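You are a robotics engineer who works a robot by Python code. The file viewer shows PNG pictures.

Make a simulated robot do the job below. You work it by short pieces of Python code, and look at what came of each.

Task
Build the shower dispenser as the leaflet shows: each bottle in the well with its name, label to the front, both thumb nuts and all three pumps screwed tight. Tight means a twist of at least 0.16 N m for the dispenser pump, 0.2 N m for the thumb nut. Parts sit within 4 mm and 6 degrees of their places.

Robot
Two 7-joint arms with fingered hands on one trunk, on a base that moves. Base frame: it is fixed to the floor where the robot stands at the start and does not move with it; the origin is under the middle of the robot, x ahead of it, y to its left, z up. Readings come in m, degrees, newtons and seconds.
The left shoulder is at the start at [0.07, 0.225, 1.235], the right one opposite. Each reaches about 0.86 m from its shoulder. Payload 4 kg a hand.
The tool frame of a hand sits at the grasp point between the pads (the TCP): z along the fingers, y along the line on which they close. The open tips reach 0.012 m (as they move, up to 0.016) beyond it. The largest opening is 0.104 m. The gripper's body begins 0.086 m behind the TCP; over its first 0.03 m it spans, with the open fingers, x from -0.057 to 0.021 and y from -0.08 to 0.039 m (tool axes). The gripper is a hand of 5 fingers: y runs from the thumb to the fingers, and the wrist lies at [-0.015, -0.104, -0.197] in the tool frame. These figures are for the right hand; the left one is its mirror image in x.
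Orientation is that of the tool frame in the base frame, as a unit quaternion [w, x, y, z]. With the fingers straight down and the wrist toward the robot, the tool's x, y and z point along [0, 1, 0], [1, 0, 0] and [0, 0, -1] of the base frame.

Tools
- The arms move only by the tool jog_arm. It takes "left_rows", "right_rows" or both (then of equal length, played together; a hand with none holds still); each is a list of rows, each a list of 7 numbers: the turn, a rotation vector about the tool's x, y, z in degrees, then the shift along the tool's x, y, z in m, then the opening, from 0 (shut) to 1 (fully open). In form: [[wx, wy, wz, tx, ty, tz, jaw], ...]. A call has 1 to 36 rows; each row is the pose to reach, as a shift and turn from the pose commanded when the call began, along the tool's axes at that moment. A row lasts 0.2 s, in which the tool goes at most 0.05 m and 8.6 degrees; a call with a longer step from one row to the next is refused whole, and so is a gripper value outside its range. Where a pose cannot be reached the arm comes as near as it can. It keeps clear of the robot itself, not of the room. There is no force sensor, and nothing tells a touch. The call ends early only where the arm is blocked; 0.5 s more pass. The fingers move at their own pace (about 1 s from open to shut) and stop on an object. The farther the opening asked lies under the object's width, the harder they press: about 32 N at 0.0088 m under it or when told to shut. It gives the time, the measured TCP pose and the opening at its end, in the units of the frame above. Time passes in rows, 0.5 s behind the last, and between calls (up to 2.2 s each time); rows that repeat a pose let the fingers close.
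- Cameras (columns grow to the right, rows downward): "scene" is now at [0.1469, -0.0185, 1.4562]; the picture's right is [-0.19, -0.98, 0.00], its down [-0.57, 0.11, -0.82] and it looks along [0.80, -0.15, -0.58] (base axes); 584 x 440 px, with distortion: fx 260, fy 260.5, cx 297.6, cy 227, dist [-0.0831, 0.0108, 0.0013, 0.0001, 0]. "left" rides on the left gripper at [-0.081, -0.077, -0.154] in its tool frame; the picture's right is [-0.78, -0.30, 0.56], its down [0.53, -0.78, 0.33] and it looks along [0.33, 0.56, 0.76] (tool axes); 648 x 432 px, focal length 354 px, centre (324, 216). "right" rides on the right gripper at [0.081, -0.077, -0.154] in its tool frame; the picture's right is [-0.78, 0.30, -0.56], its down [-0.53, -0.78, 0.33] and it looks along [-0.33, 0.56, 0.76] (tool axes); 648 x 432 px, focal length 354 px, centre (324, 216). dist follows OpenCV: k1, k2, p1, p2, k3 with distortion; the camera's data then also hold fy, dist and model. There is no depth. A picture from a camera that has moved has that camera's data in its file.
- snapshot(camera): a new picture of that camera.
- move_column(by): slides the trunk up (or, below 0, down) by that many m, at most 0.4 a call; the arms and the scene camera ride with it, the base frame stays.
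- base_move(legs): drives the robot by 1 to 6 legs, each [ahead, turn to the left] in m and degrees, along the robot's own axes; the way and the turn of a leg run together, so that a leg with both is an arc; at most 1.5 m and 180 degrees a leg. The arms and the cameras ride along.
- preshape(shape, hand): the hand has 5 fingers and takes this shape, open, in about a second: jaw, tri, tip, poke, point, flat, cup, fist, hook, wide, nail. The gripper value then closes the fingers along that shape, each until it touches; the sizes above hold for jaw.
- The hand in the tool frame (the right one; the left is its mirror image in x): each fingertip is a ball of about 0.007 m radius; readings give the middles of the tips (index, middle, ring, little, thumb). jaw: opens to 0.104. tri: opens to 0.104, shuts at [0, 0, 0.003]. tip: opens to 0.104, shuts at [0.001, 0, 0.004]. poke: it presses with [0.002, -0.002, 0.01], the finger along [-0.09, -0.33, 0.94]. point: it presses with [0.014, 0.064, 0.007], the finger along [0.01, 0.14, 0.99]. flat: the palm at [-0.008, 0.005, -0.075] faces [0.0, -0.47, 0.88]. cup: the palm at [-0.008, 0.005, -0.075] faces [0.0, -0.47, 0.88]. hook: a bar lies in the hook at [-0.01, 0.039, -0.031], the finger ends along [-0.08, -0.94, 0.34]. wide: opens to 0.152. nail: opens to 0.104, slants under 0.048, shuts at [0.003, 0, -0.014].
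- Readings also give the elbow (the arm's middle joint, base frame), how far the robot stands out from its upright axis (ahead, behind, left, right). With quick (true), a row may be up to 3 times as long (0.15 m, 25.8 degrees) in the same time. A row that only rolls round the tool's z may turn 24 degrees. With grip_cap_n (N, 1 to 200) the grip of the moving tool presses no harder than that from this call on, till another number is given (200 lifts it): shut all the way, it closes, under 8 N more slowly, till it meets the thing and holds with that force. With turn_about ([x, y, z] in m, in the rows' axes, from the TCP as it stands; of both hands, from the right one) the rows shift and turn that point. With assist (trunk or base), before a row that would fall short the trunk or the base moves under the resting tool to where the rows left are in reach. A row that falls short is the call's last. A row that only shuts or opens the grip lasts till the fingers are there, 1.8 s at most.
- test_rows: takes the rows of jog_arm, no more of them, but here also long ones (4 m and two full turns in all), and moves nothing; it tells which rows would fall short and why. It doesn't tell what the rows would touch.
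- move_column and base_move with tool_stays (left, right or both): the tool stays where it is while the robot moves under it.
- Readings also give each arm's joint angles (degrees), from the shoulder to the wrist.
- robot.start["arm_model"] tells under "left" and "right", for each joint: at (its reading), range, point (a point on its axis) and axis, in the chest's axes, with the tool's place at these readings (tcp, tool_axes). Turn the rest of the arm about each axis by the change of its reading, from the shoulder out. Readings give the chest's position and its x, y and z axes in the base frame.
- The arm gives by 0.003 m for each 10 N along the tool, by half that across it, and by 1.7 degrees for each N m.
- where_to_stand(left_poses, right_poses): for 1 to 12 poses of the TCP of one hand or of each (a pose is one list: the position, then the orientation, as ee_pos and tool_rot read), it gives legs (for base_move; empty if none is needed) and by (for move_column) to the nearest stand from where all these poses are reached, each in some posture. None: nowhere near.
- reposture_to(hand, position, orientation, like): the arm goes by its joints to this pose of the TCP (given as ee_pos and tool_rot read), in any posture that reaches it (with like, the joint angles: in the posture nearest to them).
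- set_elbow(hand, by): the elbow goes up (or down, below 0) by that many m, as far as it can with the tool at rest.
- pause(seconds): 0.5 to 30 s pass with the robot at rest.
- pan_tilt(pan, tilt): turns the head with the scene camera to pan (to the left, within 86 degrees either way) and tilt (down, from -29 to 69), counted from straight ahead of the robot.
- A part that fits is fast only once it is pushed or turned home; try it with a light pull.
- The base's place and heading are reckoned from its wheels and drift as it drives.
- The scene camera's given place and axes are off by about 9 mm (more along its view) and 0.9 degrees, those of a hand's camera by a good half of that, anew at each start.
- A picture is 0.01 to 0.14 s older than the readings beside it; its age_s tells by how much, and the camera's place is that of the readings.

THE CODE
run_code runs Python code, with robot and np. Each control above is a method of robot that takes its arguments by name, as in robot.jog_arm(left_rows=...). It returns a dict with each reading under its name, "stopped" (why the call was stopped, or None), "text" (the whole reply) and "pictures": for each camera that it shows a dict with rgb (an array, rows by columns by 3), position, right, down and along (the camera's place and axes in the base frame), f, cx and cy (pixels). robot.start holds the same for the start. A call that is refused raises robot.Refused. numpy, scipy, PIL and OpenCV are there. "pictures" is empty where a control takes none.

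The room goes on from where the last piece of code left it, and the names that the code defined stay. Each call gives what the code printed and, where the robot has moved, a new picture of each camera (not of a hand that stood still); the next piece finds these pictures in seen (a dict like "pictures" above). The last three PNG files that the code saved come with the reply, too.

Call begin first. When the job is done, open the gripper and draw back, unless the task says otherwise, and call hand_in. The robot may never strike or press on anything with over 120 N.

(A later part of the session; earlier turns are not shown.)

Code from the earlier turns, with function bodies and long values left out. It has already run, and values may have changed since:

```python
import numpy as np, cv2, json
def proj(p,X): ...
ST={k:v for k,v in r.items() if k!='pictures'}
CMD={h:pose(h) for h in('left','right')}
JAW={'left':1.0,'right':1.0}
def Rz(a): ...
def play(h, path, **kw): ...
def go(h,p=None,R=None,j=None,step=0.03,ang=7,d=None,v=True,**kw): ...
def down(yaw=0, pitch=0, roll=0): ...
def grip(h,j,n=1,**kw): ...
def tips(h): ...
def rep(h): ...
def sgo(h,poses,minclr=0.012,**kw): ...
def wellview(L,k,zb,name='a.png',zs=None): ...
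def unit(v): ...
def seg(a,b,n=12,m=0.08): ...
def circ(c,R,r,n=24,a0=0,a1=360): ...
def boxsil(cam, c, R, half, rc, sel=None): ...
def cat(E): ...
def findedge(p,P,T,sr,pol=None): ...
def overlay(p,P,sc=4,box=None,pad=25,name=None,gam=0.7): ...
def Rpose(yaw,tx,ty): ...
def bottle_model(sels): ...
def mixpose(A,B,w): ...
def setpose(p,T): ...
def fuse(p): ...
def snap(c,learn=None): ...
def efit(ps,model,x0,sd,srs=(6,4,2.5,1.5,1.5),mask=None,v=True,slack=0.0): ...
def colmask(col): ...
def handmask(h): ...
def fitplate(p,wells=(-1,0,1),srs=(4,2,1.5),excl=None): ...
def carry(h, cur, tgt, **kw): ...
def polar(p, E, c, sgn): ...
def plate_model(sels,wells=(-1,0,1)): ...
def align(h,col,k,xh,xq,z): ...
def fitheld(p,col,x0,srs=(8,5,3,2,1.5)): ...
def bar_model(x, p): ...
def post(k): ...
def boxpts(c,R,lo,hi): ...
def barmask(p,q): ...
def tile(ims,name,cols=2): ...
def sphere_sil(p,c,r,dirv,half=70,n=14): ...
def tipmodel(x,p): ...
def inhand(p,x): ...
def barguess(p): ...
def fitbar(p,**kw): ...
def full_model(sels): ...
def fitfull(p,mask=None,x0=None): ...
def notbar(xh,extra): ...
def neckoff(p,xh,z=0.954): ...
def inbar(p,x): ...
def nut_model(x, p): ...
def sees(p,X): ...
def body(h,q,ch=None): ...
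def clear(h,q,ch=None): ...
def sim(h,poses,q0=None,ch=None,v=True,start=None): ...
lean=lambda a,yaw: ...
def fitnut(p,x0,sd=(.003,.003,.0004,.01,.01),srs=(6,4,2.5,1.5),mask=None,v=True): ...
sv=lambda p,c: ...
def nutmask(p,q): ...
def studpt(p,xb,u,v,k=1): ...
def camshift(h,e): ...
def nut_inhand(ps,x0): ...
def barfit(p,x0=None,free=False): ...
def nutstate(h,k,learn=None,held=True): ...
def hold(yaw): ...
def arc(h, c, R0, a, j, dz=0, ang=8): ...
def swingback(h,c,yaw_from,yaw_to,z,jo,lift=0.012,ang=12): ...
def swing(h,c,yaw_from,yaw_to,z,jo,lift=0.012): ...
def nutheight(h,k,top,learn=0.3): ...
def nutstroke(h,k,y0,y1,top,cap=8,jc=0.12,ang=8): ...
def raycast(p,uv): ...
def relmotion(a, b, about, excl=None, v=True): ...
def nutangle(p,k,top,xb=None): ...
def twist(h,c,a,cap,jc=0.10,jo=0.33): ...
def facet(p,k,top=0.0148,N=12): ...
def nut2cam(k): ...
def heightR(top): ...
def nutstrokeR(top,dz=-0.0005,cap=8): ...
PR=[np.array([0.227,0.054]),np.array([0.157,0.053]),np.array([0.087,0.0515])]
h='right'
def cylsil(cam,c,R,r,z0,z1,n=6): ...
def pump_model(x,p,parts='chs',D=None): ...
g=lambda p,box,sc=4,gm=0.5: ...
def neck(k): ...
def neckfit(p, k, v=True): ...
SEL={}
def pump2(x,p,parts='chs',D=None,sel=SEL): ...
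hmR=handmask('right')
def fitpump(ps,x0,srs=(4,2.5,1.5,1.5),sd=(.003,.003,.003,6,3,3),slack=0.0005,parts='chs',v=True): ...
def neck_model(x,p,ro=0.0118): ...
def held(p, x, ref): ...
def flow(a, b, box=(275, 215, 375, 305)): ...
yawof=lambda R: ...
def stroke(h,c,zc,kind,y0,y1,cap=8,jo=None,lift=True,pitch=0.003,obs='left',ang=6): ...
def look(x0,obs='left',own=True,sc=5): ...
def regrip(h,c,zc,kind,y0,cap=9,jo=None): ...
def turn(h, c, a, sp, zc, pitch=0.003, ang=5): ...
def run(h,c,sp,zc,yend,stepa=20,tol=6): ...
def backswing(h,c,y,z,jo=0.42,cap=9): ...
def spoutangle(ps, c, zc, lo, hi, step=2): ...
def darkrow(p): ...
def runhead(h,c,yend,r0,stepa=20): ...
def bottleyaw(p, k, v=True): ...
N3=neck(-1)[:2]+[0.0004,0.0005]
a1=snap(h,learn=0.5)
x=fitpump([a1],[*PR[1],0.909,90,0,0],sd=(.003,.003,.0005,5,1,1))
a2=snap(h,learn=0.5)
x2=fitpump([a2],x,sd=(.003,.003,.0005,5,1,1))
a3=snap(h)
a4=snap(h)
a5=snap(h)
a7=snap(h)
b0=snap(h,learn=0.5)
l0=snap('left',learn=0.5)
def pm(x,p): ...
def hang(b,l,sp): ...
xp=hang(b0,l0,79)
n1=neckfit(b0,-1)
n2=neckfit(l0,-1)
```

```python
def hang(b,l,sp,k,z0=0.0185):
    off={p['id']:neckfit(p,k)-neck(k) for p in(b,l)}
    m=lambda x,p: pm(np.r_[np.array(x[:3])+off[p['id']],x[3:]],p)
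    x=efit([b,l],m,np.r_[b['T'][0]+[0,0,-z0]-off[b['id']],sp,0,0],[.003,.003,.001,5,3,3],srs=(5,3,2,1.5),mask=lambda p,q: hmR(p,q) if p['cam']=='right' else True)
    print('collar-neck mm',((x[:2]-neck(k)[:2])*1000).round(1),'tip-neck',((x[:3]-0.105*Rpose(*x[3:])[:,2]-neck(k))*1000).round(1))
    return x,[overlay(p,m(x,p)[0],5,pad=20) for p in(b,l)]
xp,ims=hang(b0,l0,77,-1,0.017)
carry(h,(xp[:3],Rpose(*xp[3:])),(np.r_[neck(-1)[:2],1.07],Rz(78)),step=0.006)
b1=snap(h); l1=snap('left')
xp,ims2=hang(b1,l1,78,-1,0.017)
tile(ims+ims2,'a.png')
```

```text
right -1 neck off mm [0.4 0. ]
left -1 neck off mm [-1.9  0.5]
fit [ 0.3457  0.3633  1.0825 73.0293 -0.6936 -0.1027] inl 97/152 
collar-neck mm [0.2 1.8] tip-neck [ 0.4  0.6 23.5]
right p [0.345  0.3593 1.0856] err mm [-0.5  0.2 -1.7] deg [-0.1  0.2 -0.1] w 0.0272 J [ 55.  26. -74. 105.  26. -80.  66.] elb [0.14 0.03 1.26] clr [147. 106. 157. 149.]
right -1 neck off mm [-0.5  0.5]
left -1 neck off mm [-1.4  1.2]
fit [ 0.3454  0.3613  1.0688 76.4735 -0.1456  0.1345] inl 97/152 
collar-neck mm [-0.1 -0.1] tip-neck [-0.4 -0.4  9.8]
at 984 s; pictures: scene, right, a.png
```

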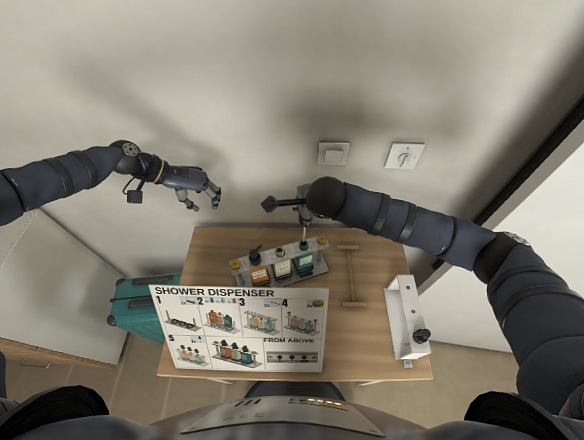

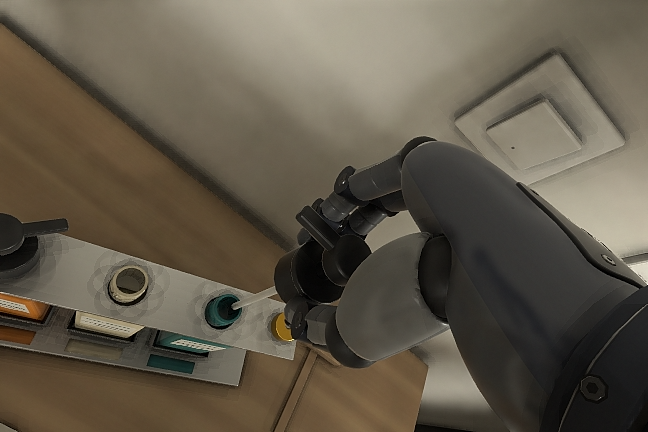

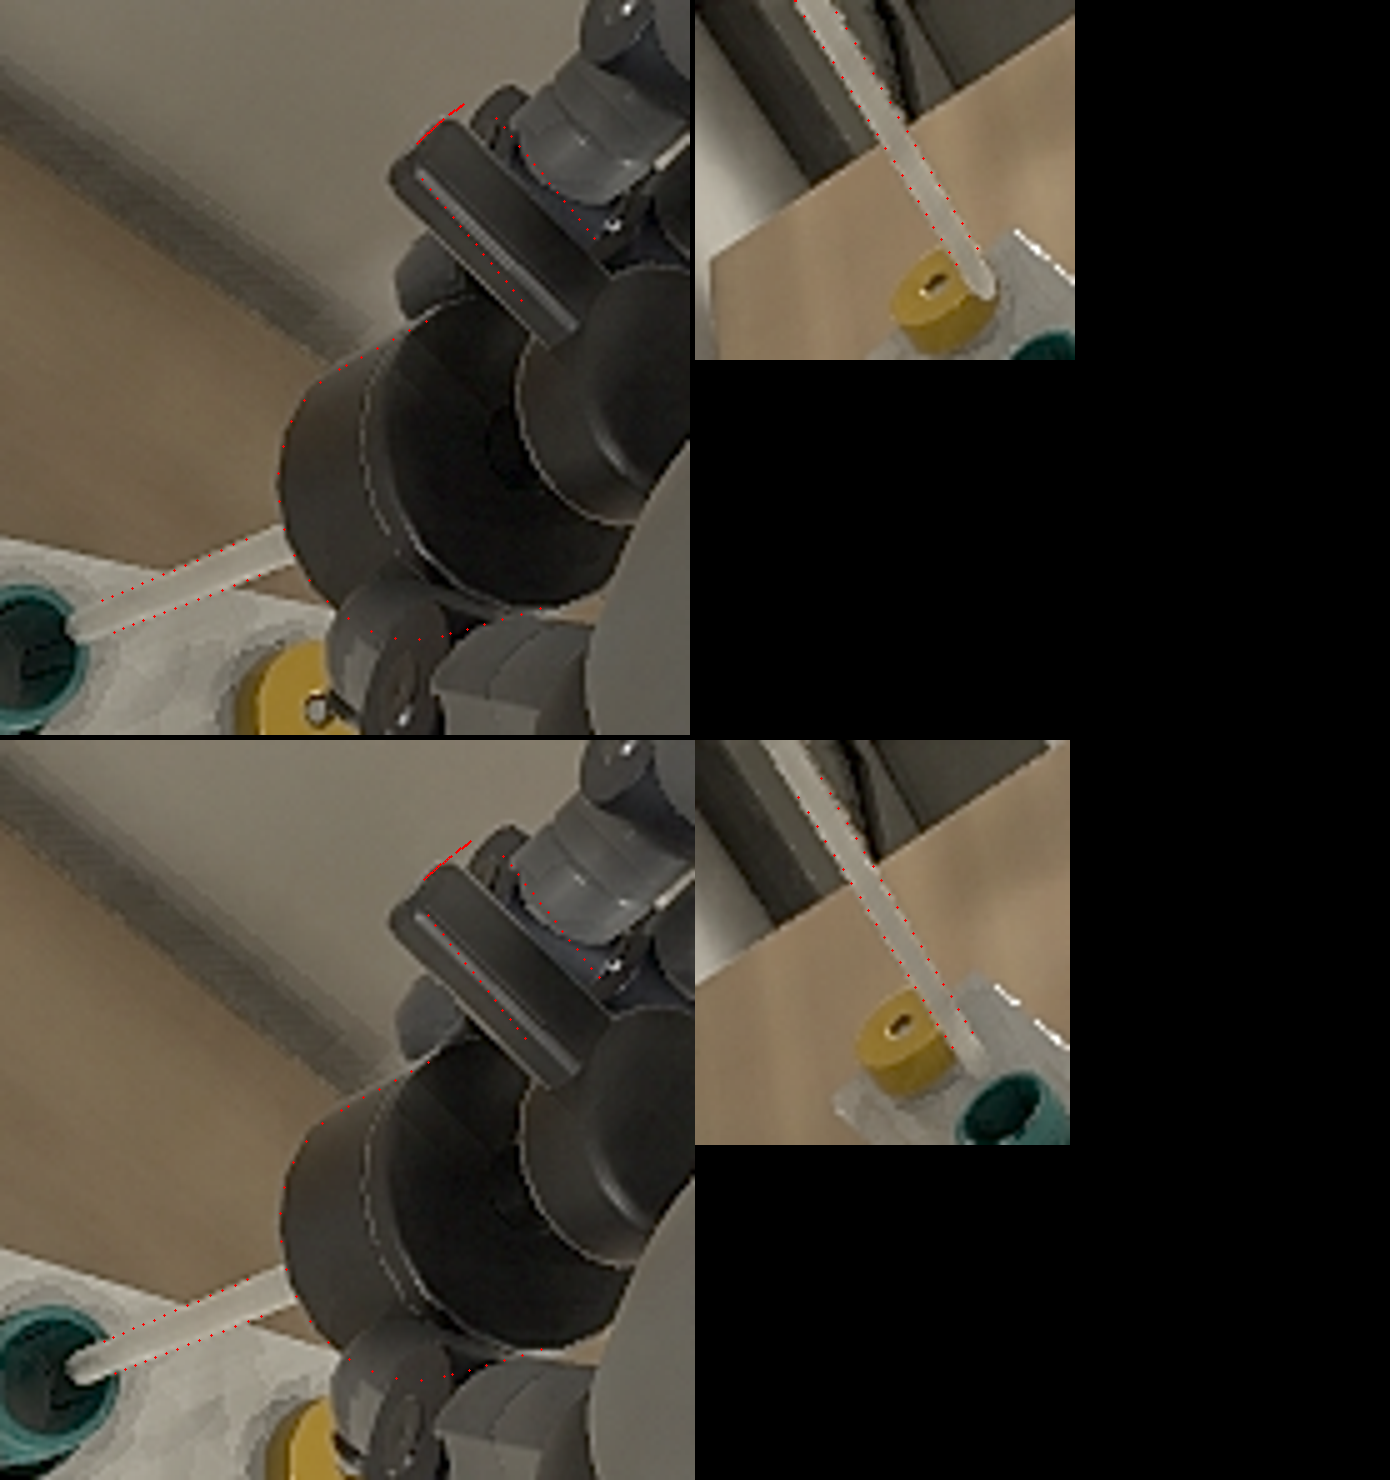

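```python
go(h,d=[0,0,-0.025],step=0.006); b2=snap(h)
go(h,d=[0,0,-0.080],step=0.012)
b3=snap(h,learn=0.5); l3=snap('left'); y=yawof(b3['T'][1]); print('yaw',y)
def multifit(ps,x0,sps,sd=(.003,.003,.003,4,2,2),parts='chs',slack=0.0008):
    best=None
    for s_ in sps:
        for p in ps: SEL.pop(p['id'],None)
        x=fitpump(ps,np.r_[x0[:3],s_,0,0],sd=sd,slack=slack,parts=parts,v=False); off=list(efit.off); sc=0
        for p,o in zip(ps,off):
            P,T=pump2(x,p,parts); P=P+o; q,n,ok=findedge(p,P,T,1.5); ok&=handmask(p['cam'])(p,q)
            sc+=(ok*np.exp(-0.5*((((proj(p,P)-q)*n).sum(1))/0.6)**2)).sum()
        if best is None or sc>best[0]: best=(sc,x,off)
    sc,x,off=best; print('fit',x.round(4),'score %.0f'%sc,'offs',np.round(np.array(off)*1000,1).ravel())
    return x,[overlay(p,pump2(x,p,parts)[0]+o,5,pad=25,gam=0.5) for p,o in zip(ps,off)],off
xq,ims,off=multifit([b3,l3],b3['T'][0]+[0,0,-0.0175],y+np.array([70,74,78,82]))
tile(ims+[g(b2,(170,210,370,370),3)],'a.png',3)
```

```text
right p [0.346  0.3591 1.0635] err mm [0.5 0.  1.2] deg [-0.1  0.2 -0.1] w 0.0273 J [ 53.  25. -75. 102.  23. -77.  66.] elb [0.13 0.04 1.25] clr [142. 106. 162. 128.]
right p [0.3459 0.3596 0.9813] err mm [ 0.3  0.5 -1. ] deg [-0.1  0.2 -0.1] w 0.0272 J [ 47.  23. -79.  93.  16. -67.  68.] elb [0.11 0.05 1.22] clr [ 97. 114. 183.  54.]
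yaw 8.861797104411465
fit [ 0.3456  0.3622  0.9631 83.6156 -0.3991 -0.1121] score 135 offs [ 0.9  0.2  0.4 -0.9  0.  -0.5]
at 987 s; pictures: scene, right, a.png
```

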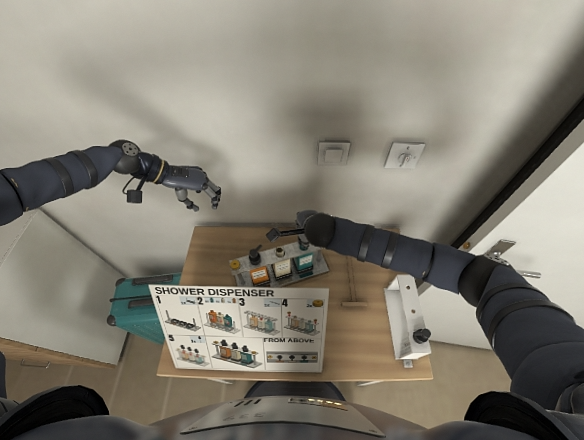

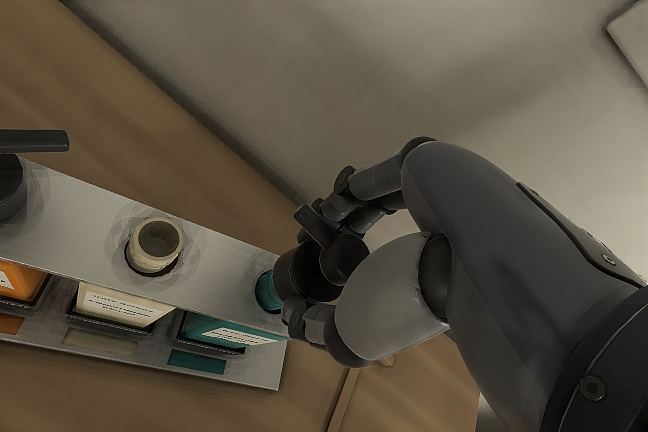

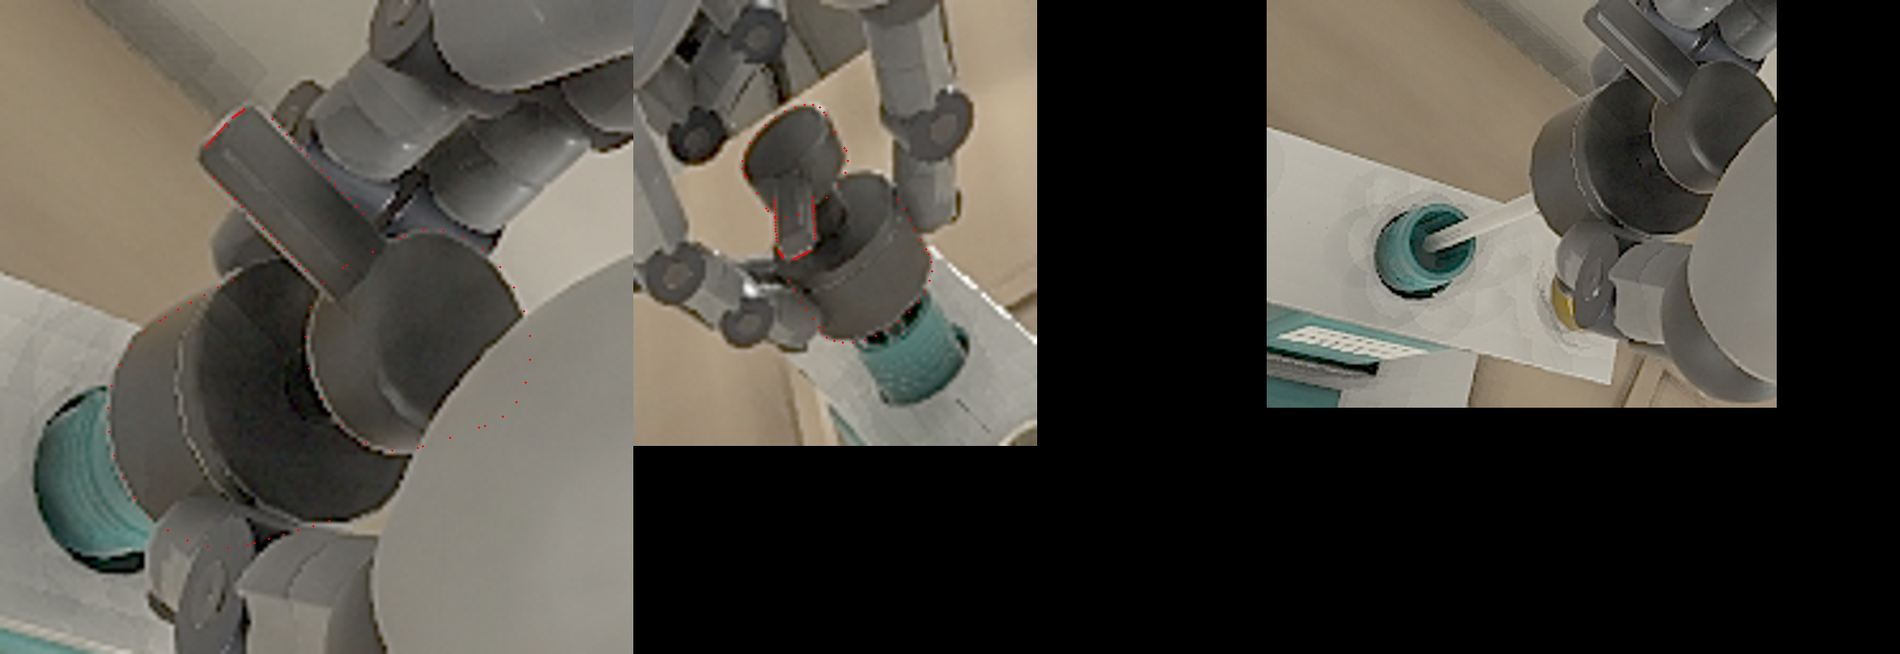

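```python
carry(h,(xq[:3],Rz(xq[3])),(xq[:3]+[-0.0008,0,-0.004],Rz(78.5)),step=0.003)
def lower(steps):
    seq=[snap(h)]
    for dz in steps:
        go(h,d=[0,0,-dz],step=0.002,v=False); p=snap(h); print('collar z cmd %.4f'%(CMD[h][0][2]-0.0182),'w',ST['right_width'],end=' '); m=relmotion(seq[-1],p,CMD[h][0]); seq.append(p)
    return seq
seq=lower((0.006,0.005,0.003))
l=snap('left')
xq,ims,off=multifit([seq[-1],l],seq[-1]['T'][0]+[0,0,-0.018],[75,78,81])
tile([g(p,(230,190,390,350),3.5,0.5) for p in seq]+ims,'a.png',3)
```

```text
right p [0.3444 0.3607 0.9782] err mm [-0.2  1.1  0.1] deg [ 0.1  0.2 -0.1] w 0.0272 J [ 45.  22. -78.  92.  14. -70.  72.] elb [0.11 0.06 1.21] clr [ 90. 116. 190.  51.]
collar z cmd 0.9539 w 0.027 moved mm [-0.01  0.53 -6.36] deg [0.022 0.039 0.19 ] n 185 med 0.22
collar z cmd 0.9489 w 0.0265 moved mm [-0.16 -0.62 -4.9 ] deg [-0.076  0.024 -0.041] n 186 med 0.18
collar z cmd 0.9459 w 0.0265 moved mm [ 0.85 -0.14 -2.08] deg [ 0.023 -0.03   0.001] n 185 med 0.12
fit [ 0.3452  0.3622  0.9457 78.91    0.2265  0.425 ] score 141 offs [ 0.8  0.1  0.5 -0.8  0.1 -0.5]
at 991 s; pictures: scene, right, a.png
```

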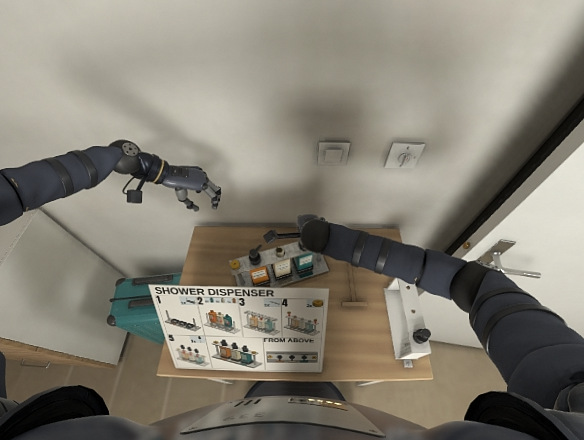

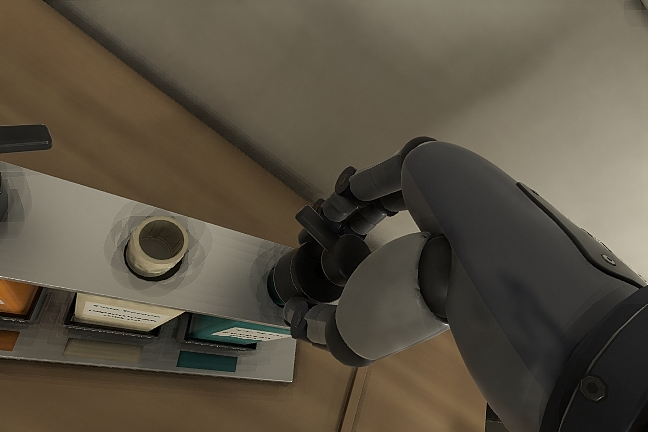

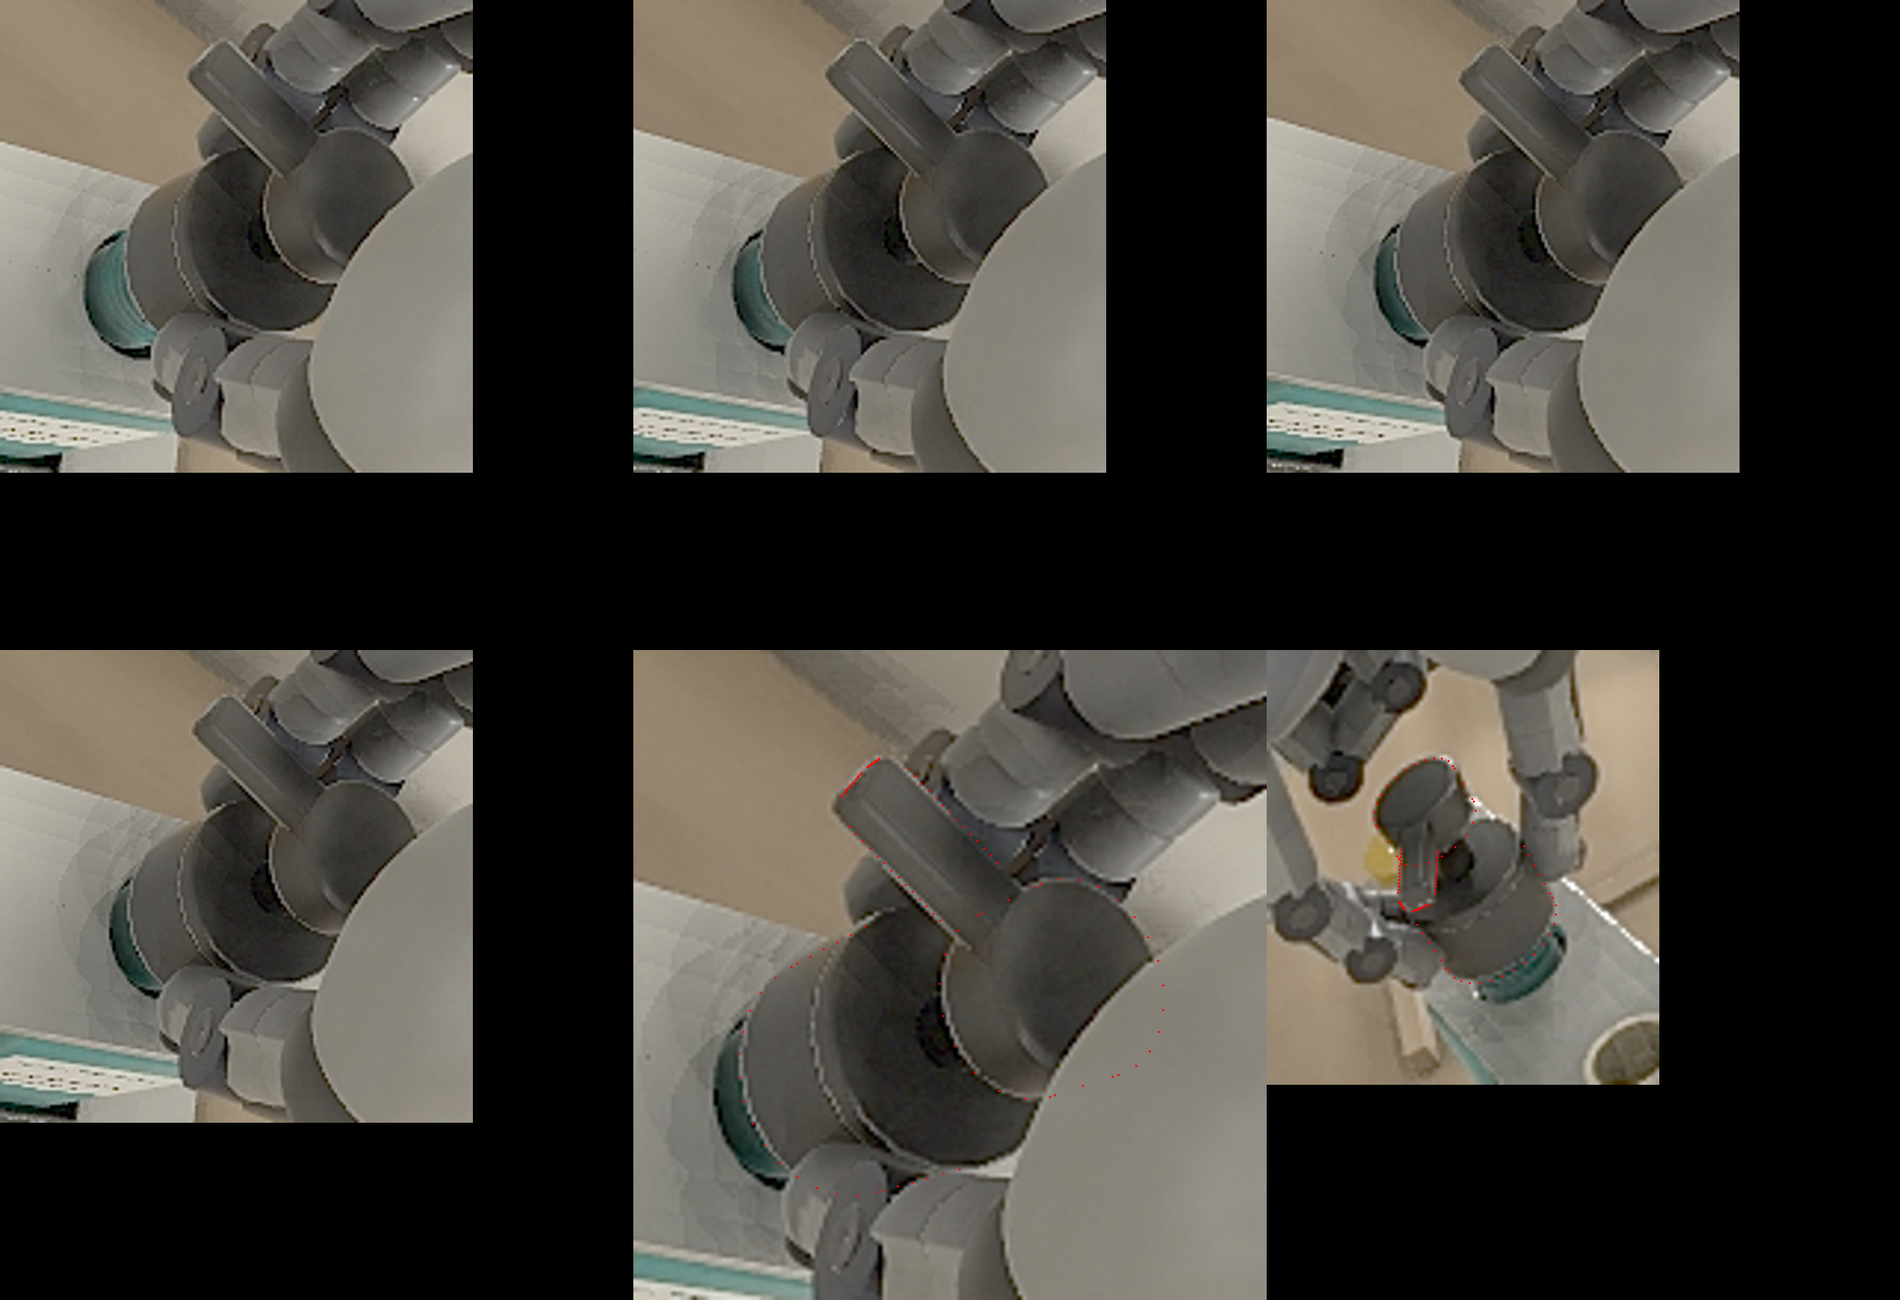

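```python
seq=lower((0.002,0.002,0.0015))
l=snap('left')
xq,ims,off=multifit([seq[-1],l],seq[-1]['T'][0]+[0,0,-0.017],[75,78,81])
tile([g(p,(230,190,390,350),3.5,0.5) for p in seq]+ims,'a.png',3)
```

```text
collar z cmd 0.9439 w 0.0265 moved mm [-0.74  0.2  -2.33] deg [0.051 0.056 0.073] n 180 med 0.19
collar z cmd 0.9419 w 0.0265 moved mm [ 0.29  0.37 -1.84] deg [0.001 0.015 0.017] n 188 med 0.16
collar z cmd 0.9404 w 0.0265 moved mm [ 0.14  0.42 -0.75] deg [ 0.039 -0.062 -0.008] n 176 med 0.16
fit [ 0.3448  0.3629  0.9424 79.0316 -0.4508  0.297 ] score 146 offs [ 0.7  0.   0.5 -0.7  0.1 -0.5]
at 992 s; pictures: scene, right, a.png
```

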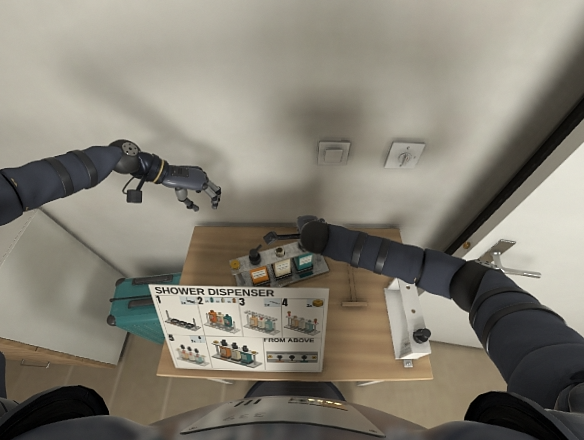

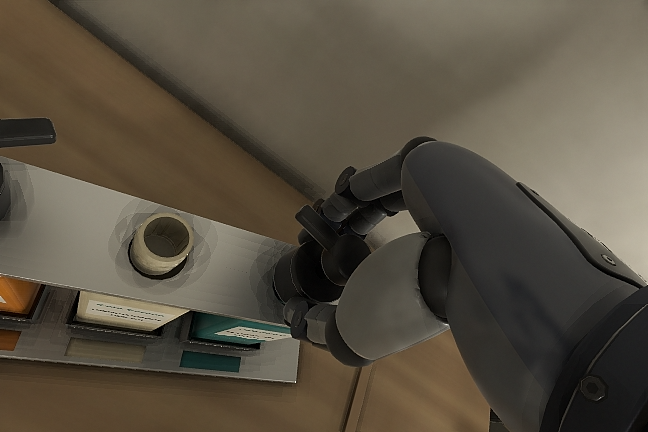

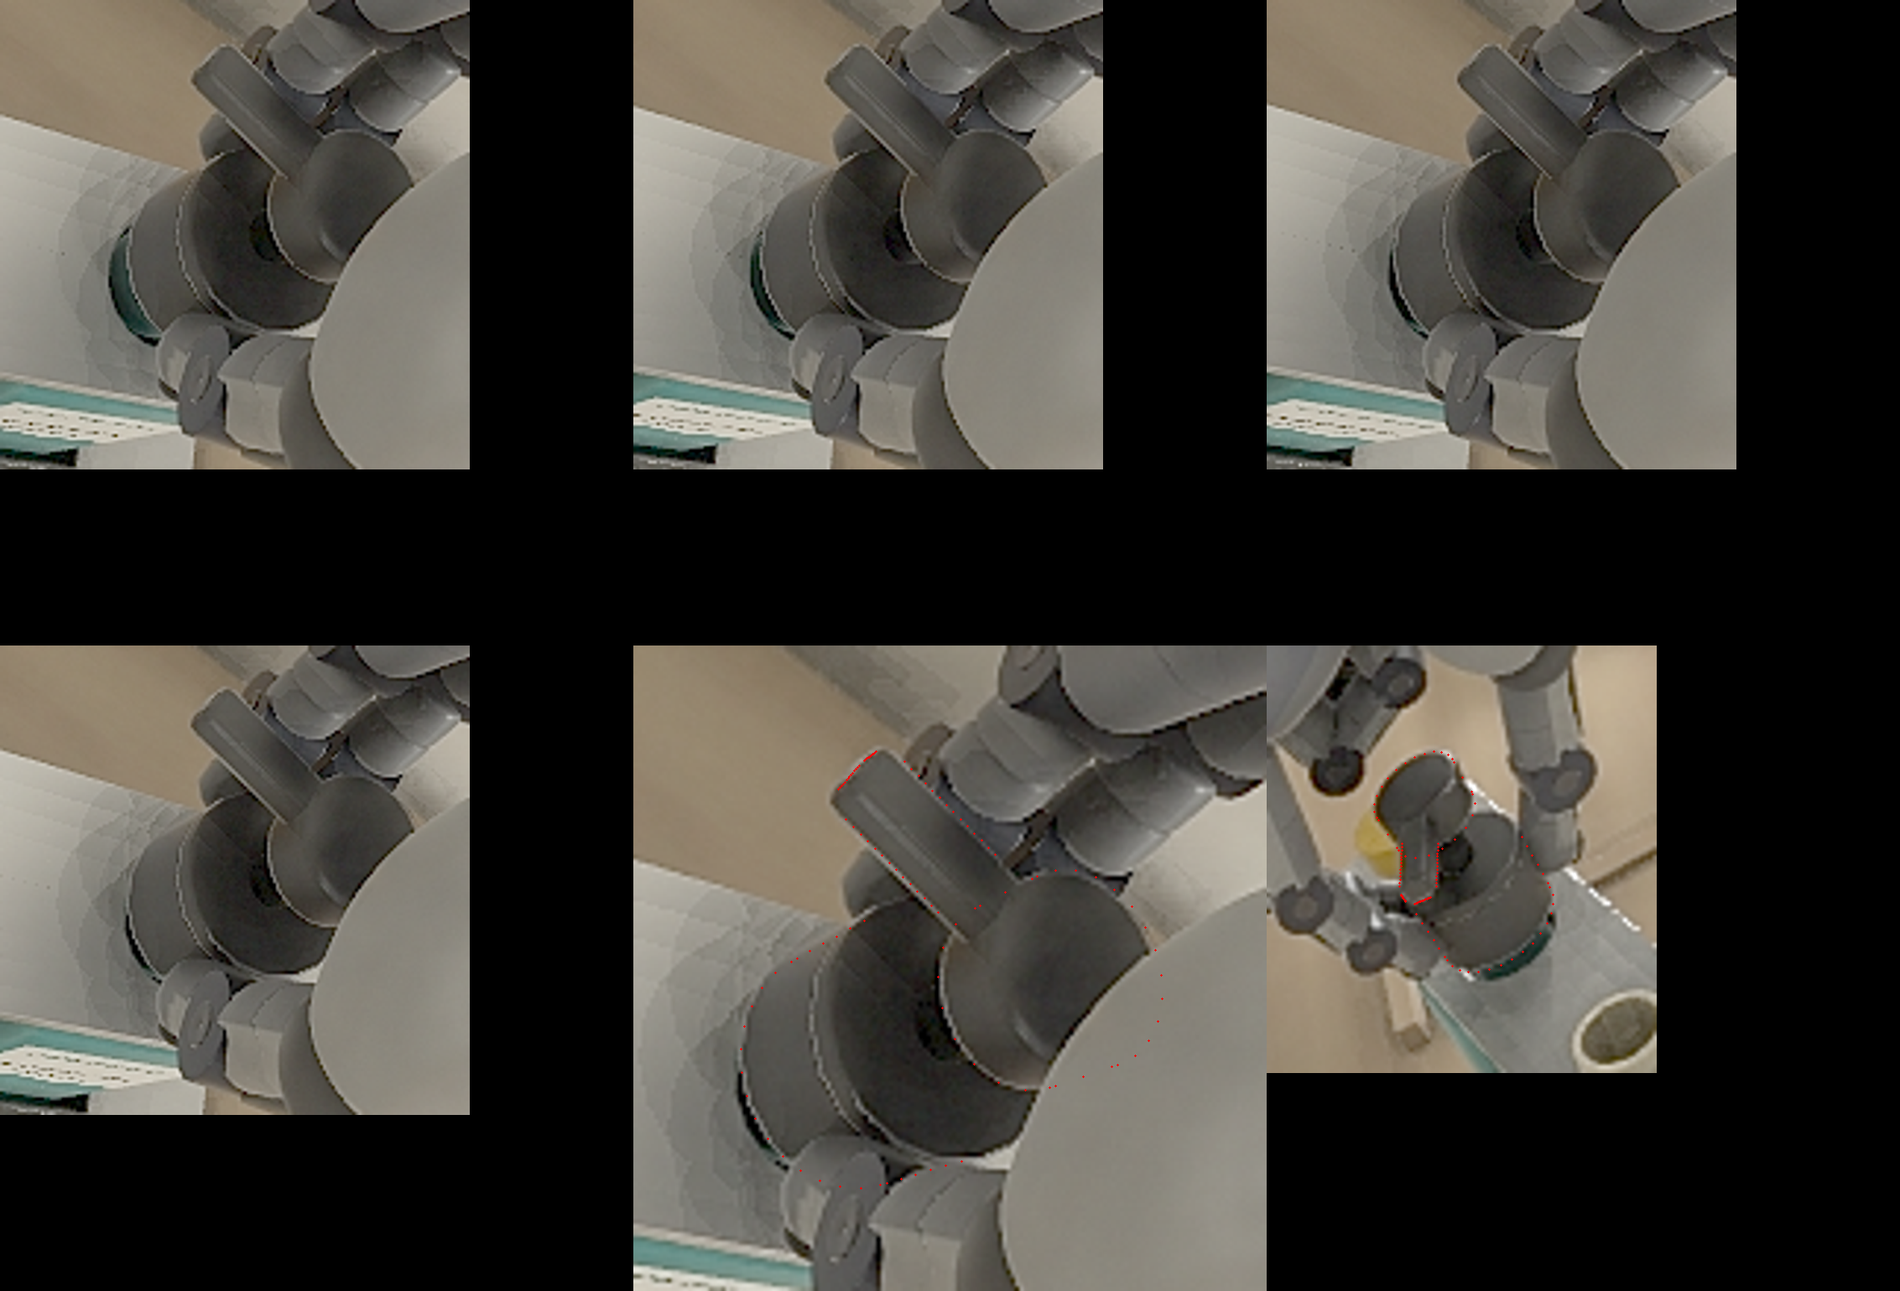

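```python
N3=np.array([0.3455,0.3615])
play(h,arc(h,CMD[h][0]+[0.0008,0.0015,0],CMD[h][1],-46,JAW[h],dz=-0.0004,ang=5)); rep(h); p=snap(h)
grip(h,0.48,n=2); sgo(h,[(np.r_[N3,1.017],down(-42))],step=0.014,v=False)
def look2(c,zc,sp,span=6):
    ps=[snap(h),snap('left')]; x,ims,off=multifit(ps,np.r_[c[:2],zc],[sp-span,sp,sp+span],sd=(.002,.002,.002,5,1.5,1.5)); return x,ims
Y0,ims0=look2(N3,0.942,33)
S=stroke(h,N3,0.9415,'head',122,-35,cap=8)
Y1,ims=look2(N3,0.9405,Y0[3]-157+364)
tile(ims0+[g(S[2],(220,170,410,360),3.3)]+ims+[g(S[3],(220,170,410,360),3.3)],'a.png',3)
```

```text
right p [0.3438 0.3597 0.9603] err mm [ 0.1 -1.   2.1] deg [ 0.2 -0.  -0.3] w 0.0264 J [ 40.   5. -70.  76.   3. -97. 103.] elb [0.1  0.15 1.18] clr [ 61. 125. 266.  37.]
fit [ 0.3455  0.3614  0.9413 33.7513 -0.4456  0.7608] score 183 offs [ 0.8 -0.   0.3 -0.8  0.  -0.4]
head w 0.0159 0.0151 moved mm [-0.45 -0.01  0.05] deg [-0.091 -0.022 -0.371] n 154 med 0.23
right p [0.346  0.3611 1.0163] err mm [ 1.1 -0.8 -0.2] deg [ 0.1 -0.2 -0.1] w 0.0367 J [  44.    9.  -70.   87.    6. -102.   97.] elb [0.12 0.13 1.2 ] clr [102. 122. 239.  84.]
fit [  0.3459   0.3623   0.9409 243.2892  -0.0995   0.4445] score 118 offs [ 1.1 -0.1  0.4 -1.1  0.2 -0.4]
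at 1015 s; pictures: scene, right, a.png
```

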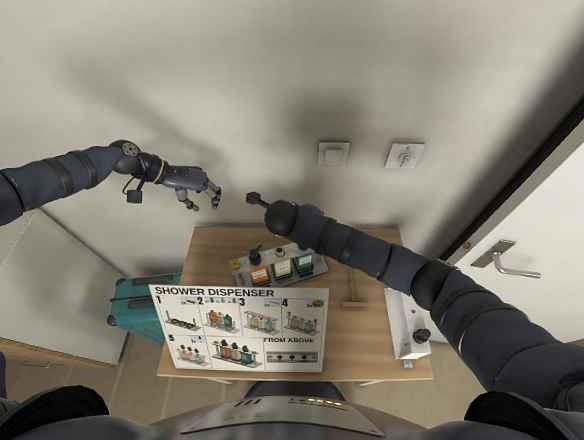

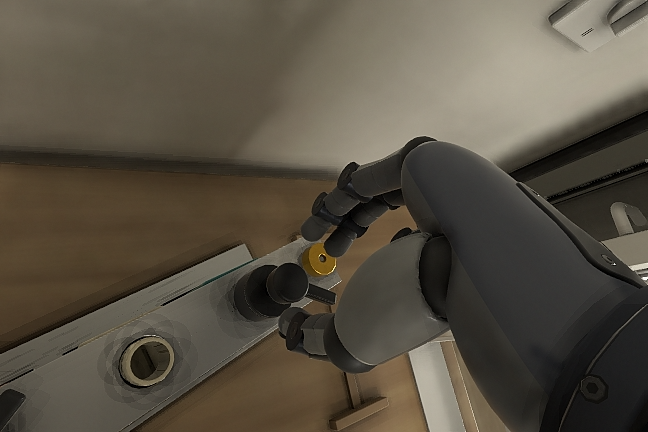

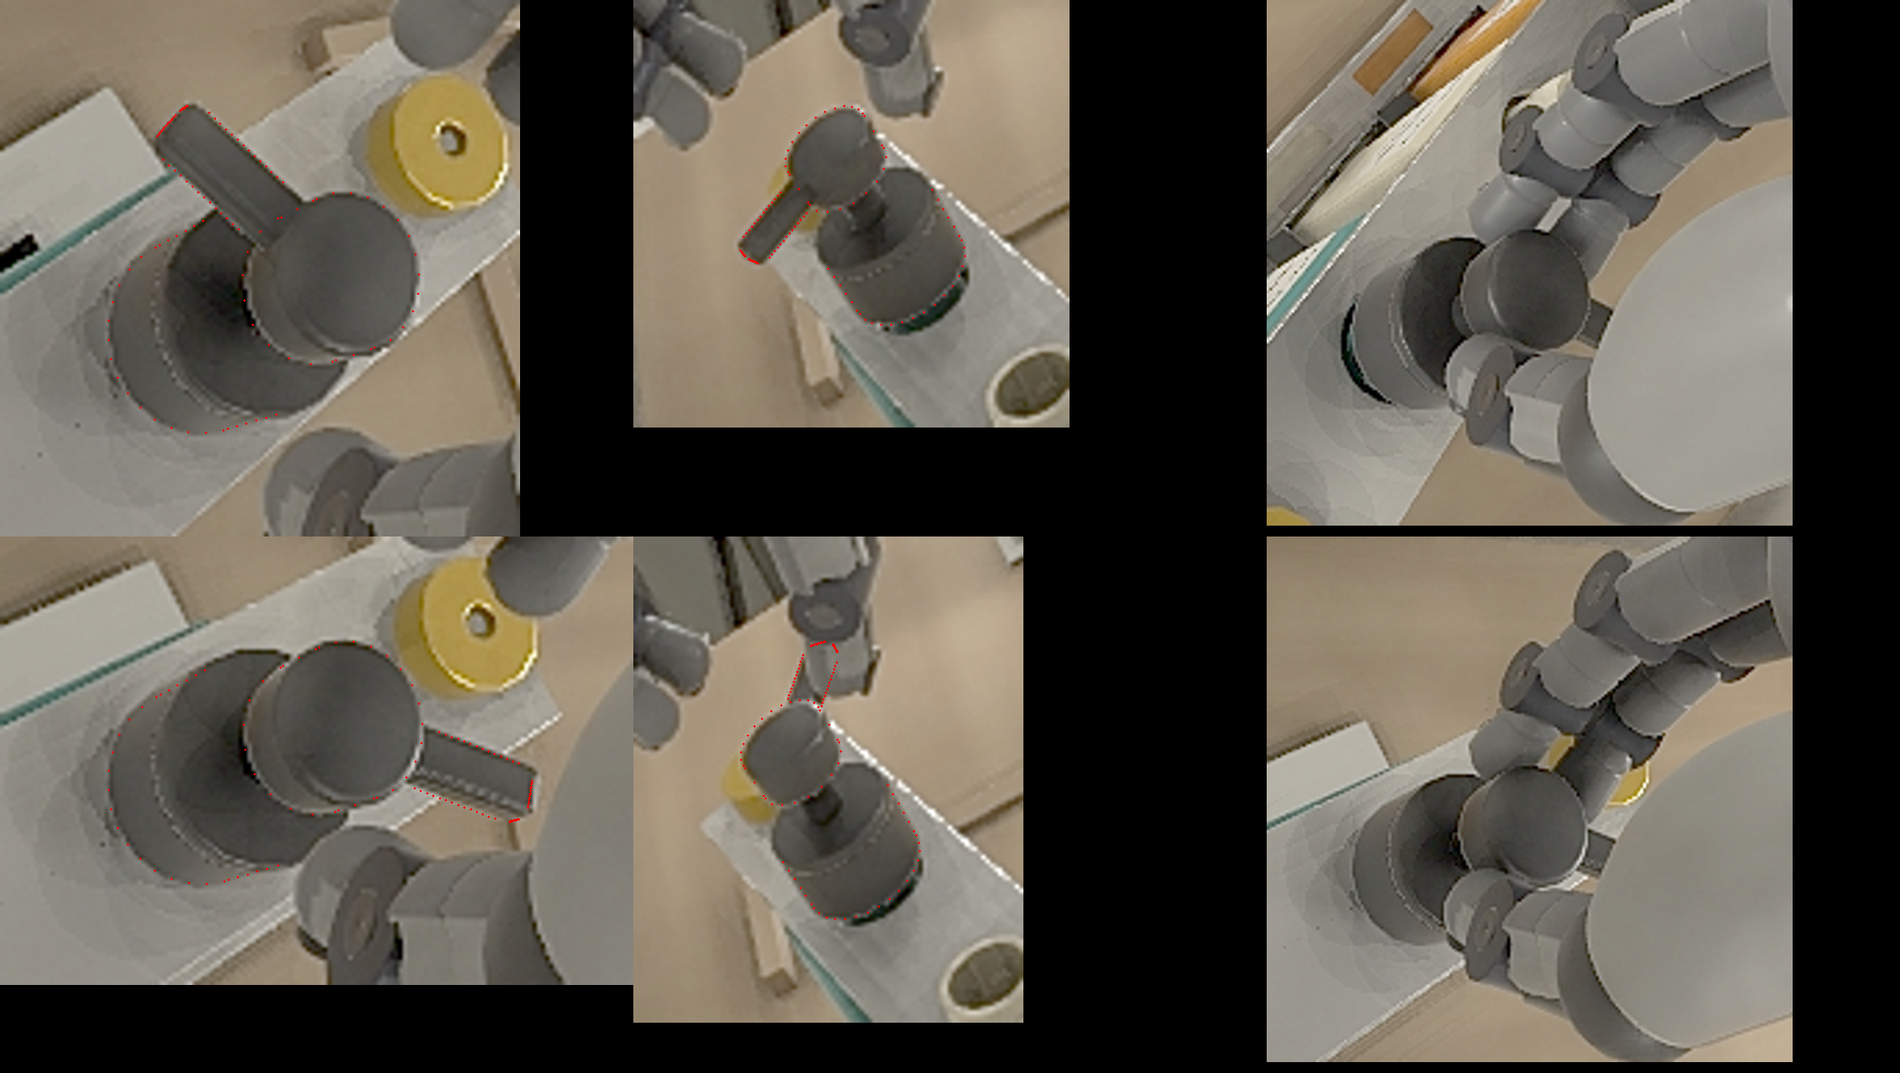

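```python
def collar_pair(c,zc,sp,ymax=118,ymin=-40,th=123):
    y0=min(ymax,sp-th); S=regrip(h,c,zc,'collar',y0,cap=9)
    play(h,arc(h,c,CMD[h][1],ymin-y0,JAW[h],dz=0.003*(ymin-y0)/360,ang=6)); p1=snap(h); sp=sp+(ymin-y0)*0.98; zc+=0.003*(ymin-y0)/360; rep(h)
    y1=sp-48; p2=backswing(h,c,y1,zc+0.0195)
    play(h,arc(h,c,CMD[h][1],ymin-y1,JAW[h],dz=0.003*(ymin-y1)/360,ang=6)); p3=snap(h); sp=sp+(ymin-y1)*0.97; zc+=0.003*(ymin-y1)/360; rep(h)
    grip(h,0.56,n=2); go(h,d=[0,0,0.056],step=0.014,v=False)
    x,ims=look2(c,zc,sp)
    tile([g(p,(220,170,410,360),3.3) for p in(S[2],p1,p2,p3)]+ims,'a.png',3); return x
Y2=collar_pair(N3,0.9403,243.5)
```

```text
right p [0.3455 0.3597 0.9604] err mm [-0.1 -1.6  0.6] deg [0.1 0.1 0.1] w 0.0263 J [ 59.  12. -82.  48. 106. -69. -94.] elb [0.17 0.11 1.27] clr [145.  61. 196.  25.]
right p [0.3446 0.3615 0.9578] err mm [-0.7 -0.2 -0.7] deg [ 0.2 -0.1 -0.1] w 0.0273 J [ 37.   4. -66.  76.  -1. -96.  99.] elb [0.09 0.15 1.17] clr [ 55. 125. 276.  36.]
right p [0.3444 0.3613 0.9579] err mm [-0.8 -0.4  0.1] deg [-0.2 -0.  -0.3] w 0.0268 J [ 37.   4. -66.  76.  -2. -96.  98.] elb [0.09 0.15 1.17] clr [ 54. 124. 277.  35.]
fit [ 0.3454  0.3628  0.9389  7.3834 -0.8827  0.7596] score 182 offs [ 0.7  0.2  0.3 -0.7 -0.  -0.2]
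at 1042 s; pictures: scene, right, a.png
```

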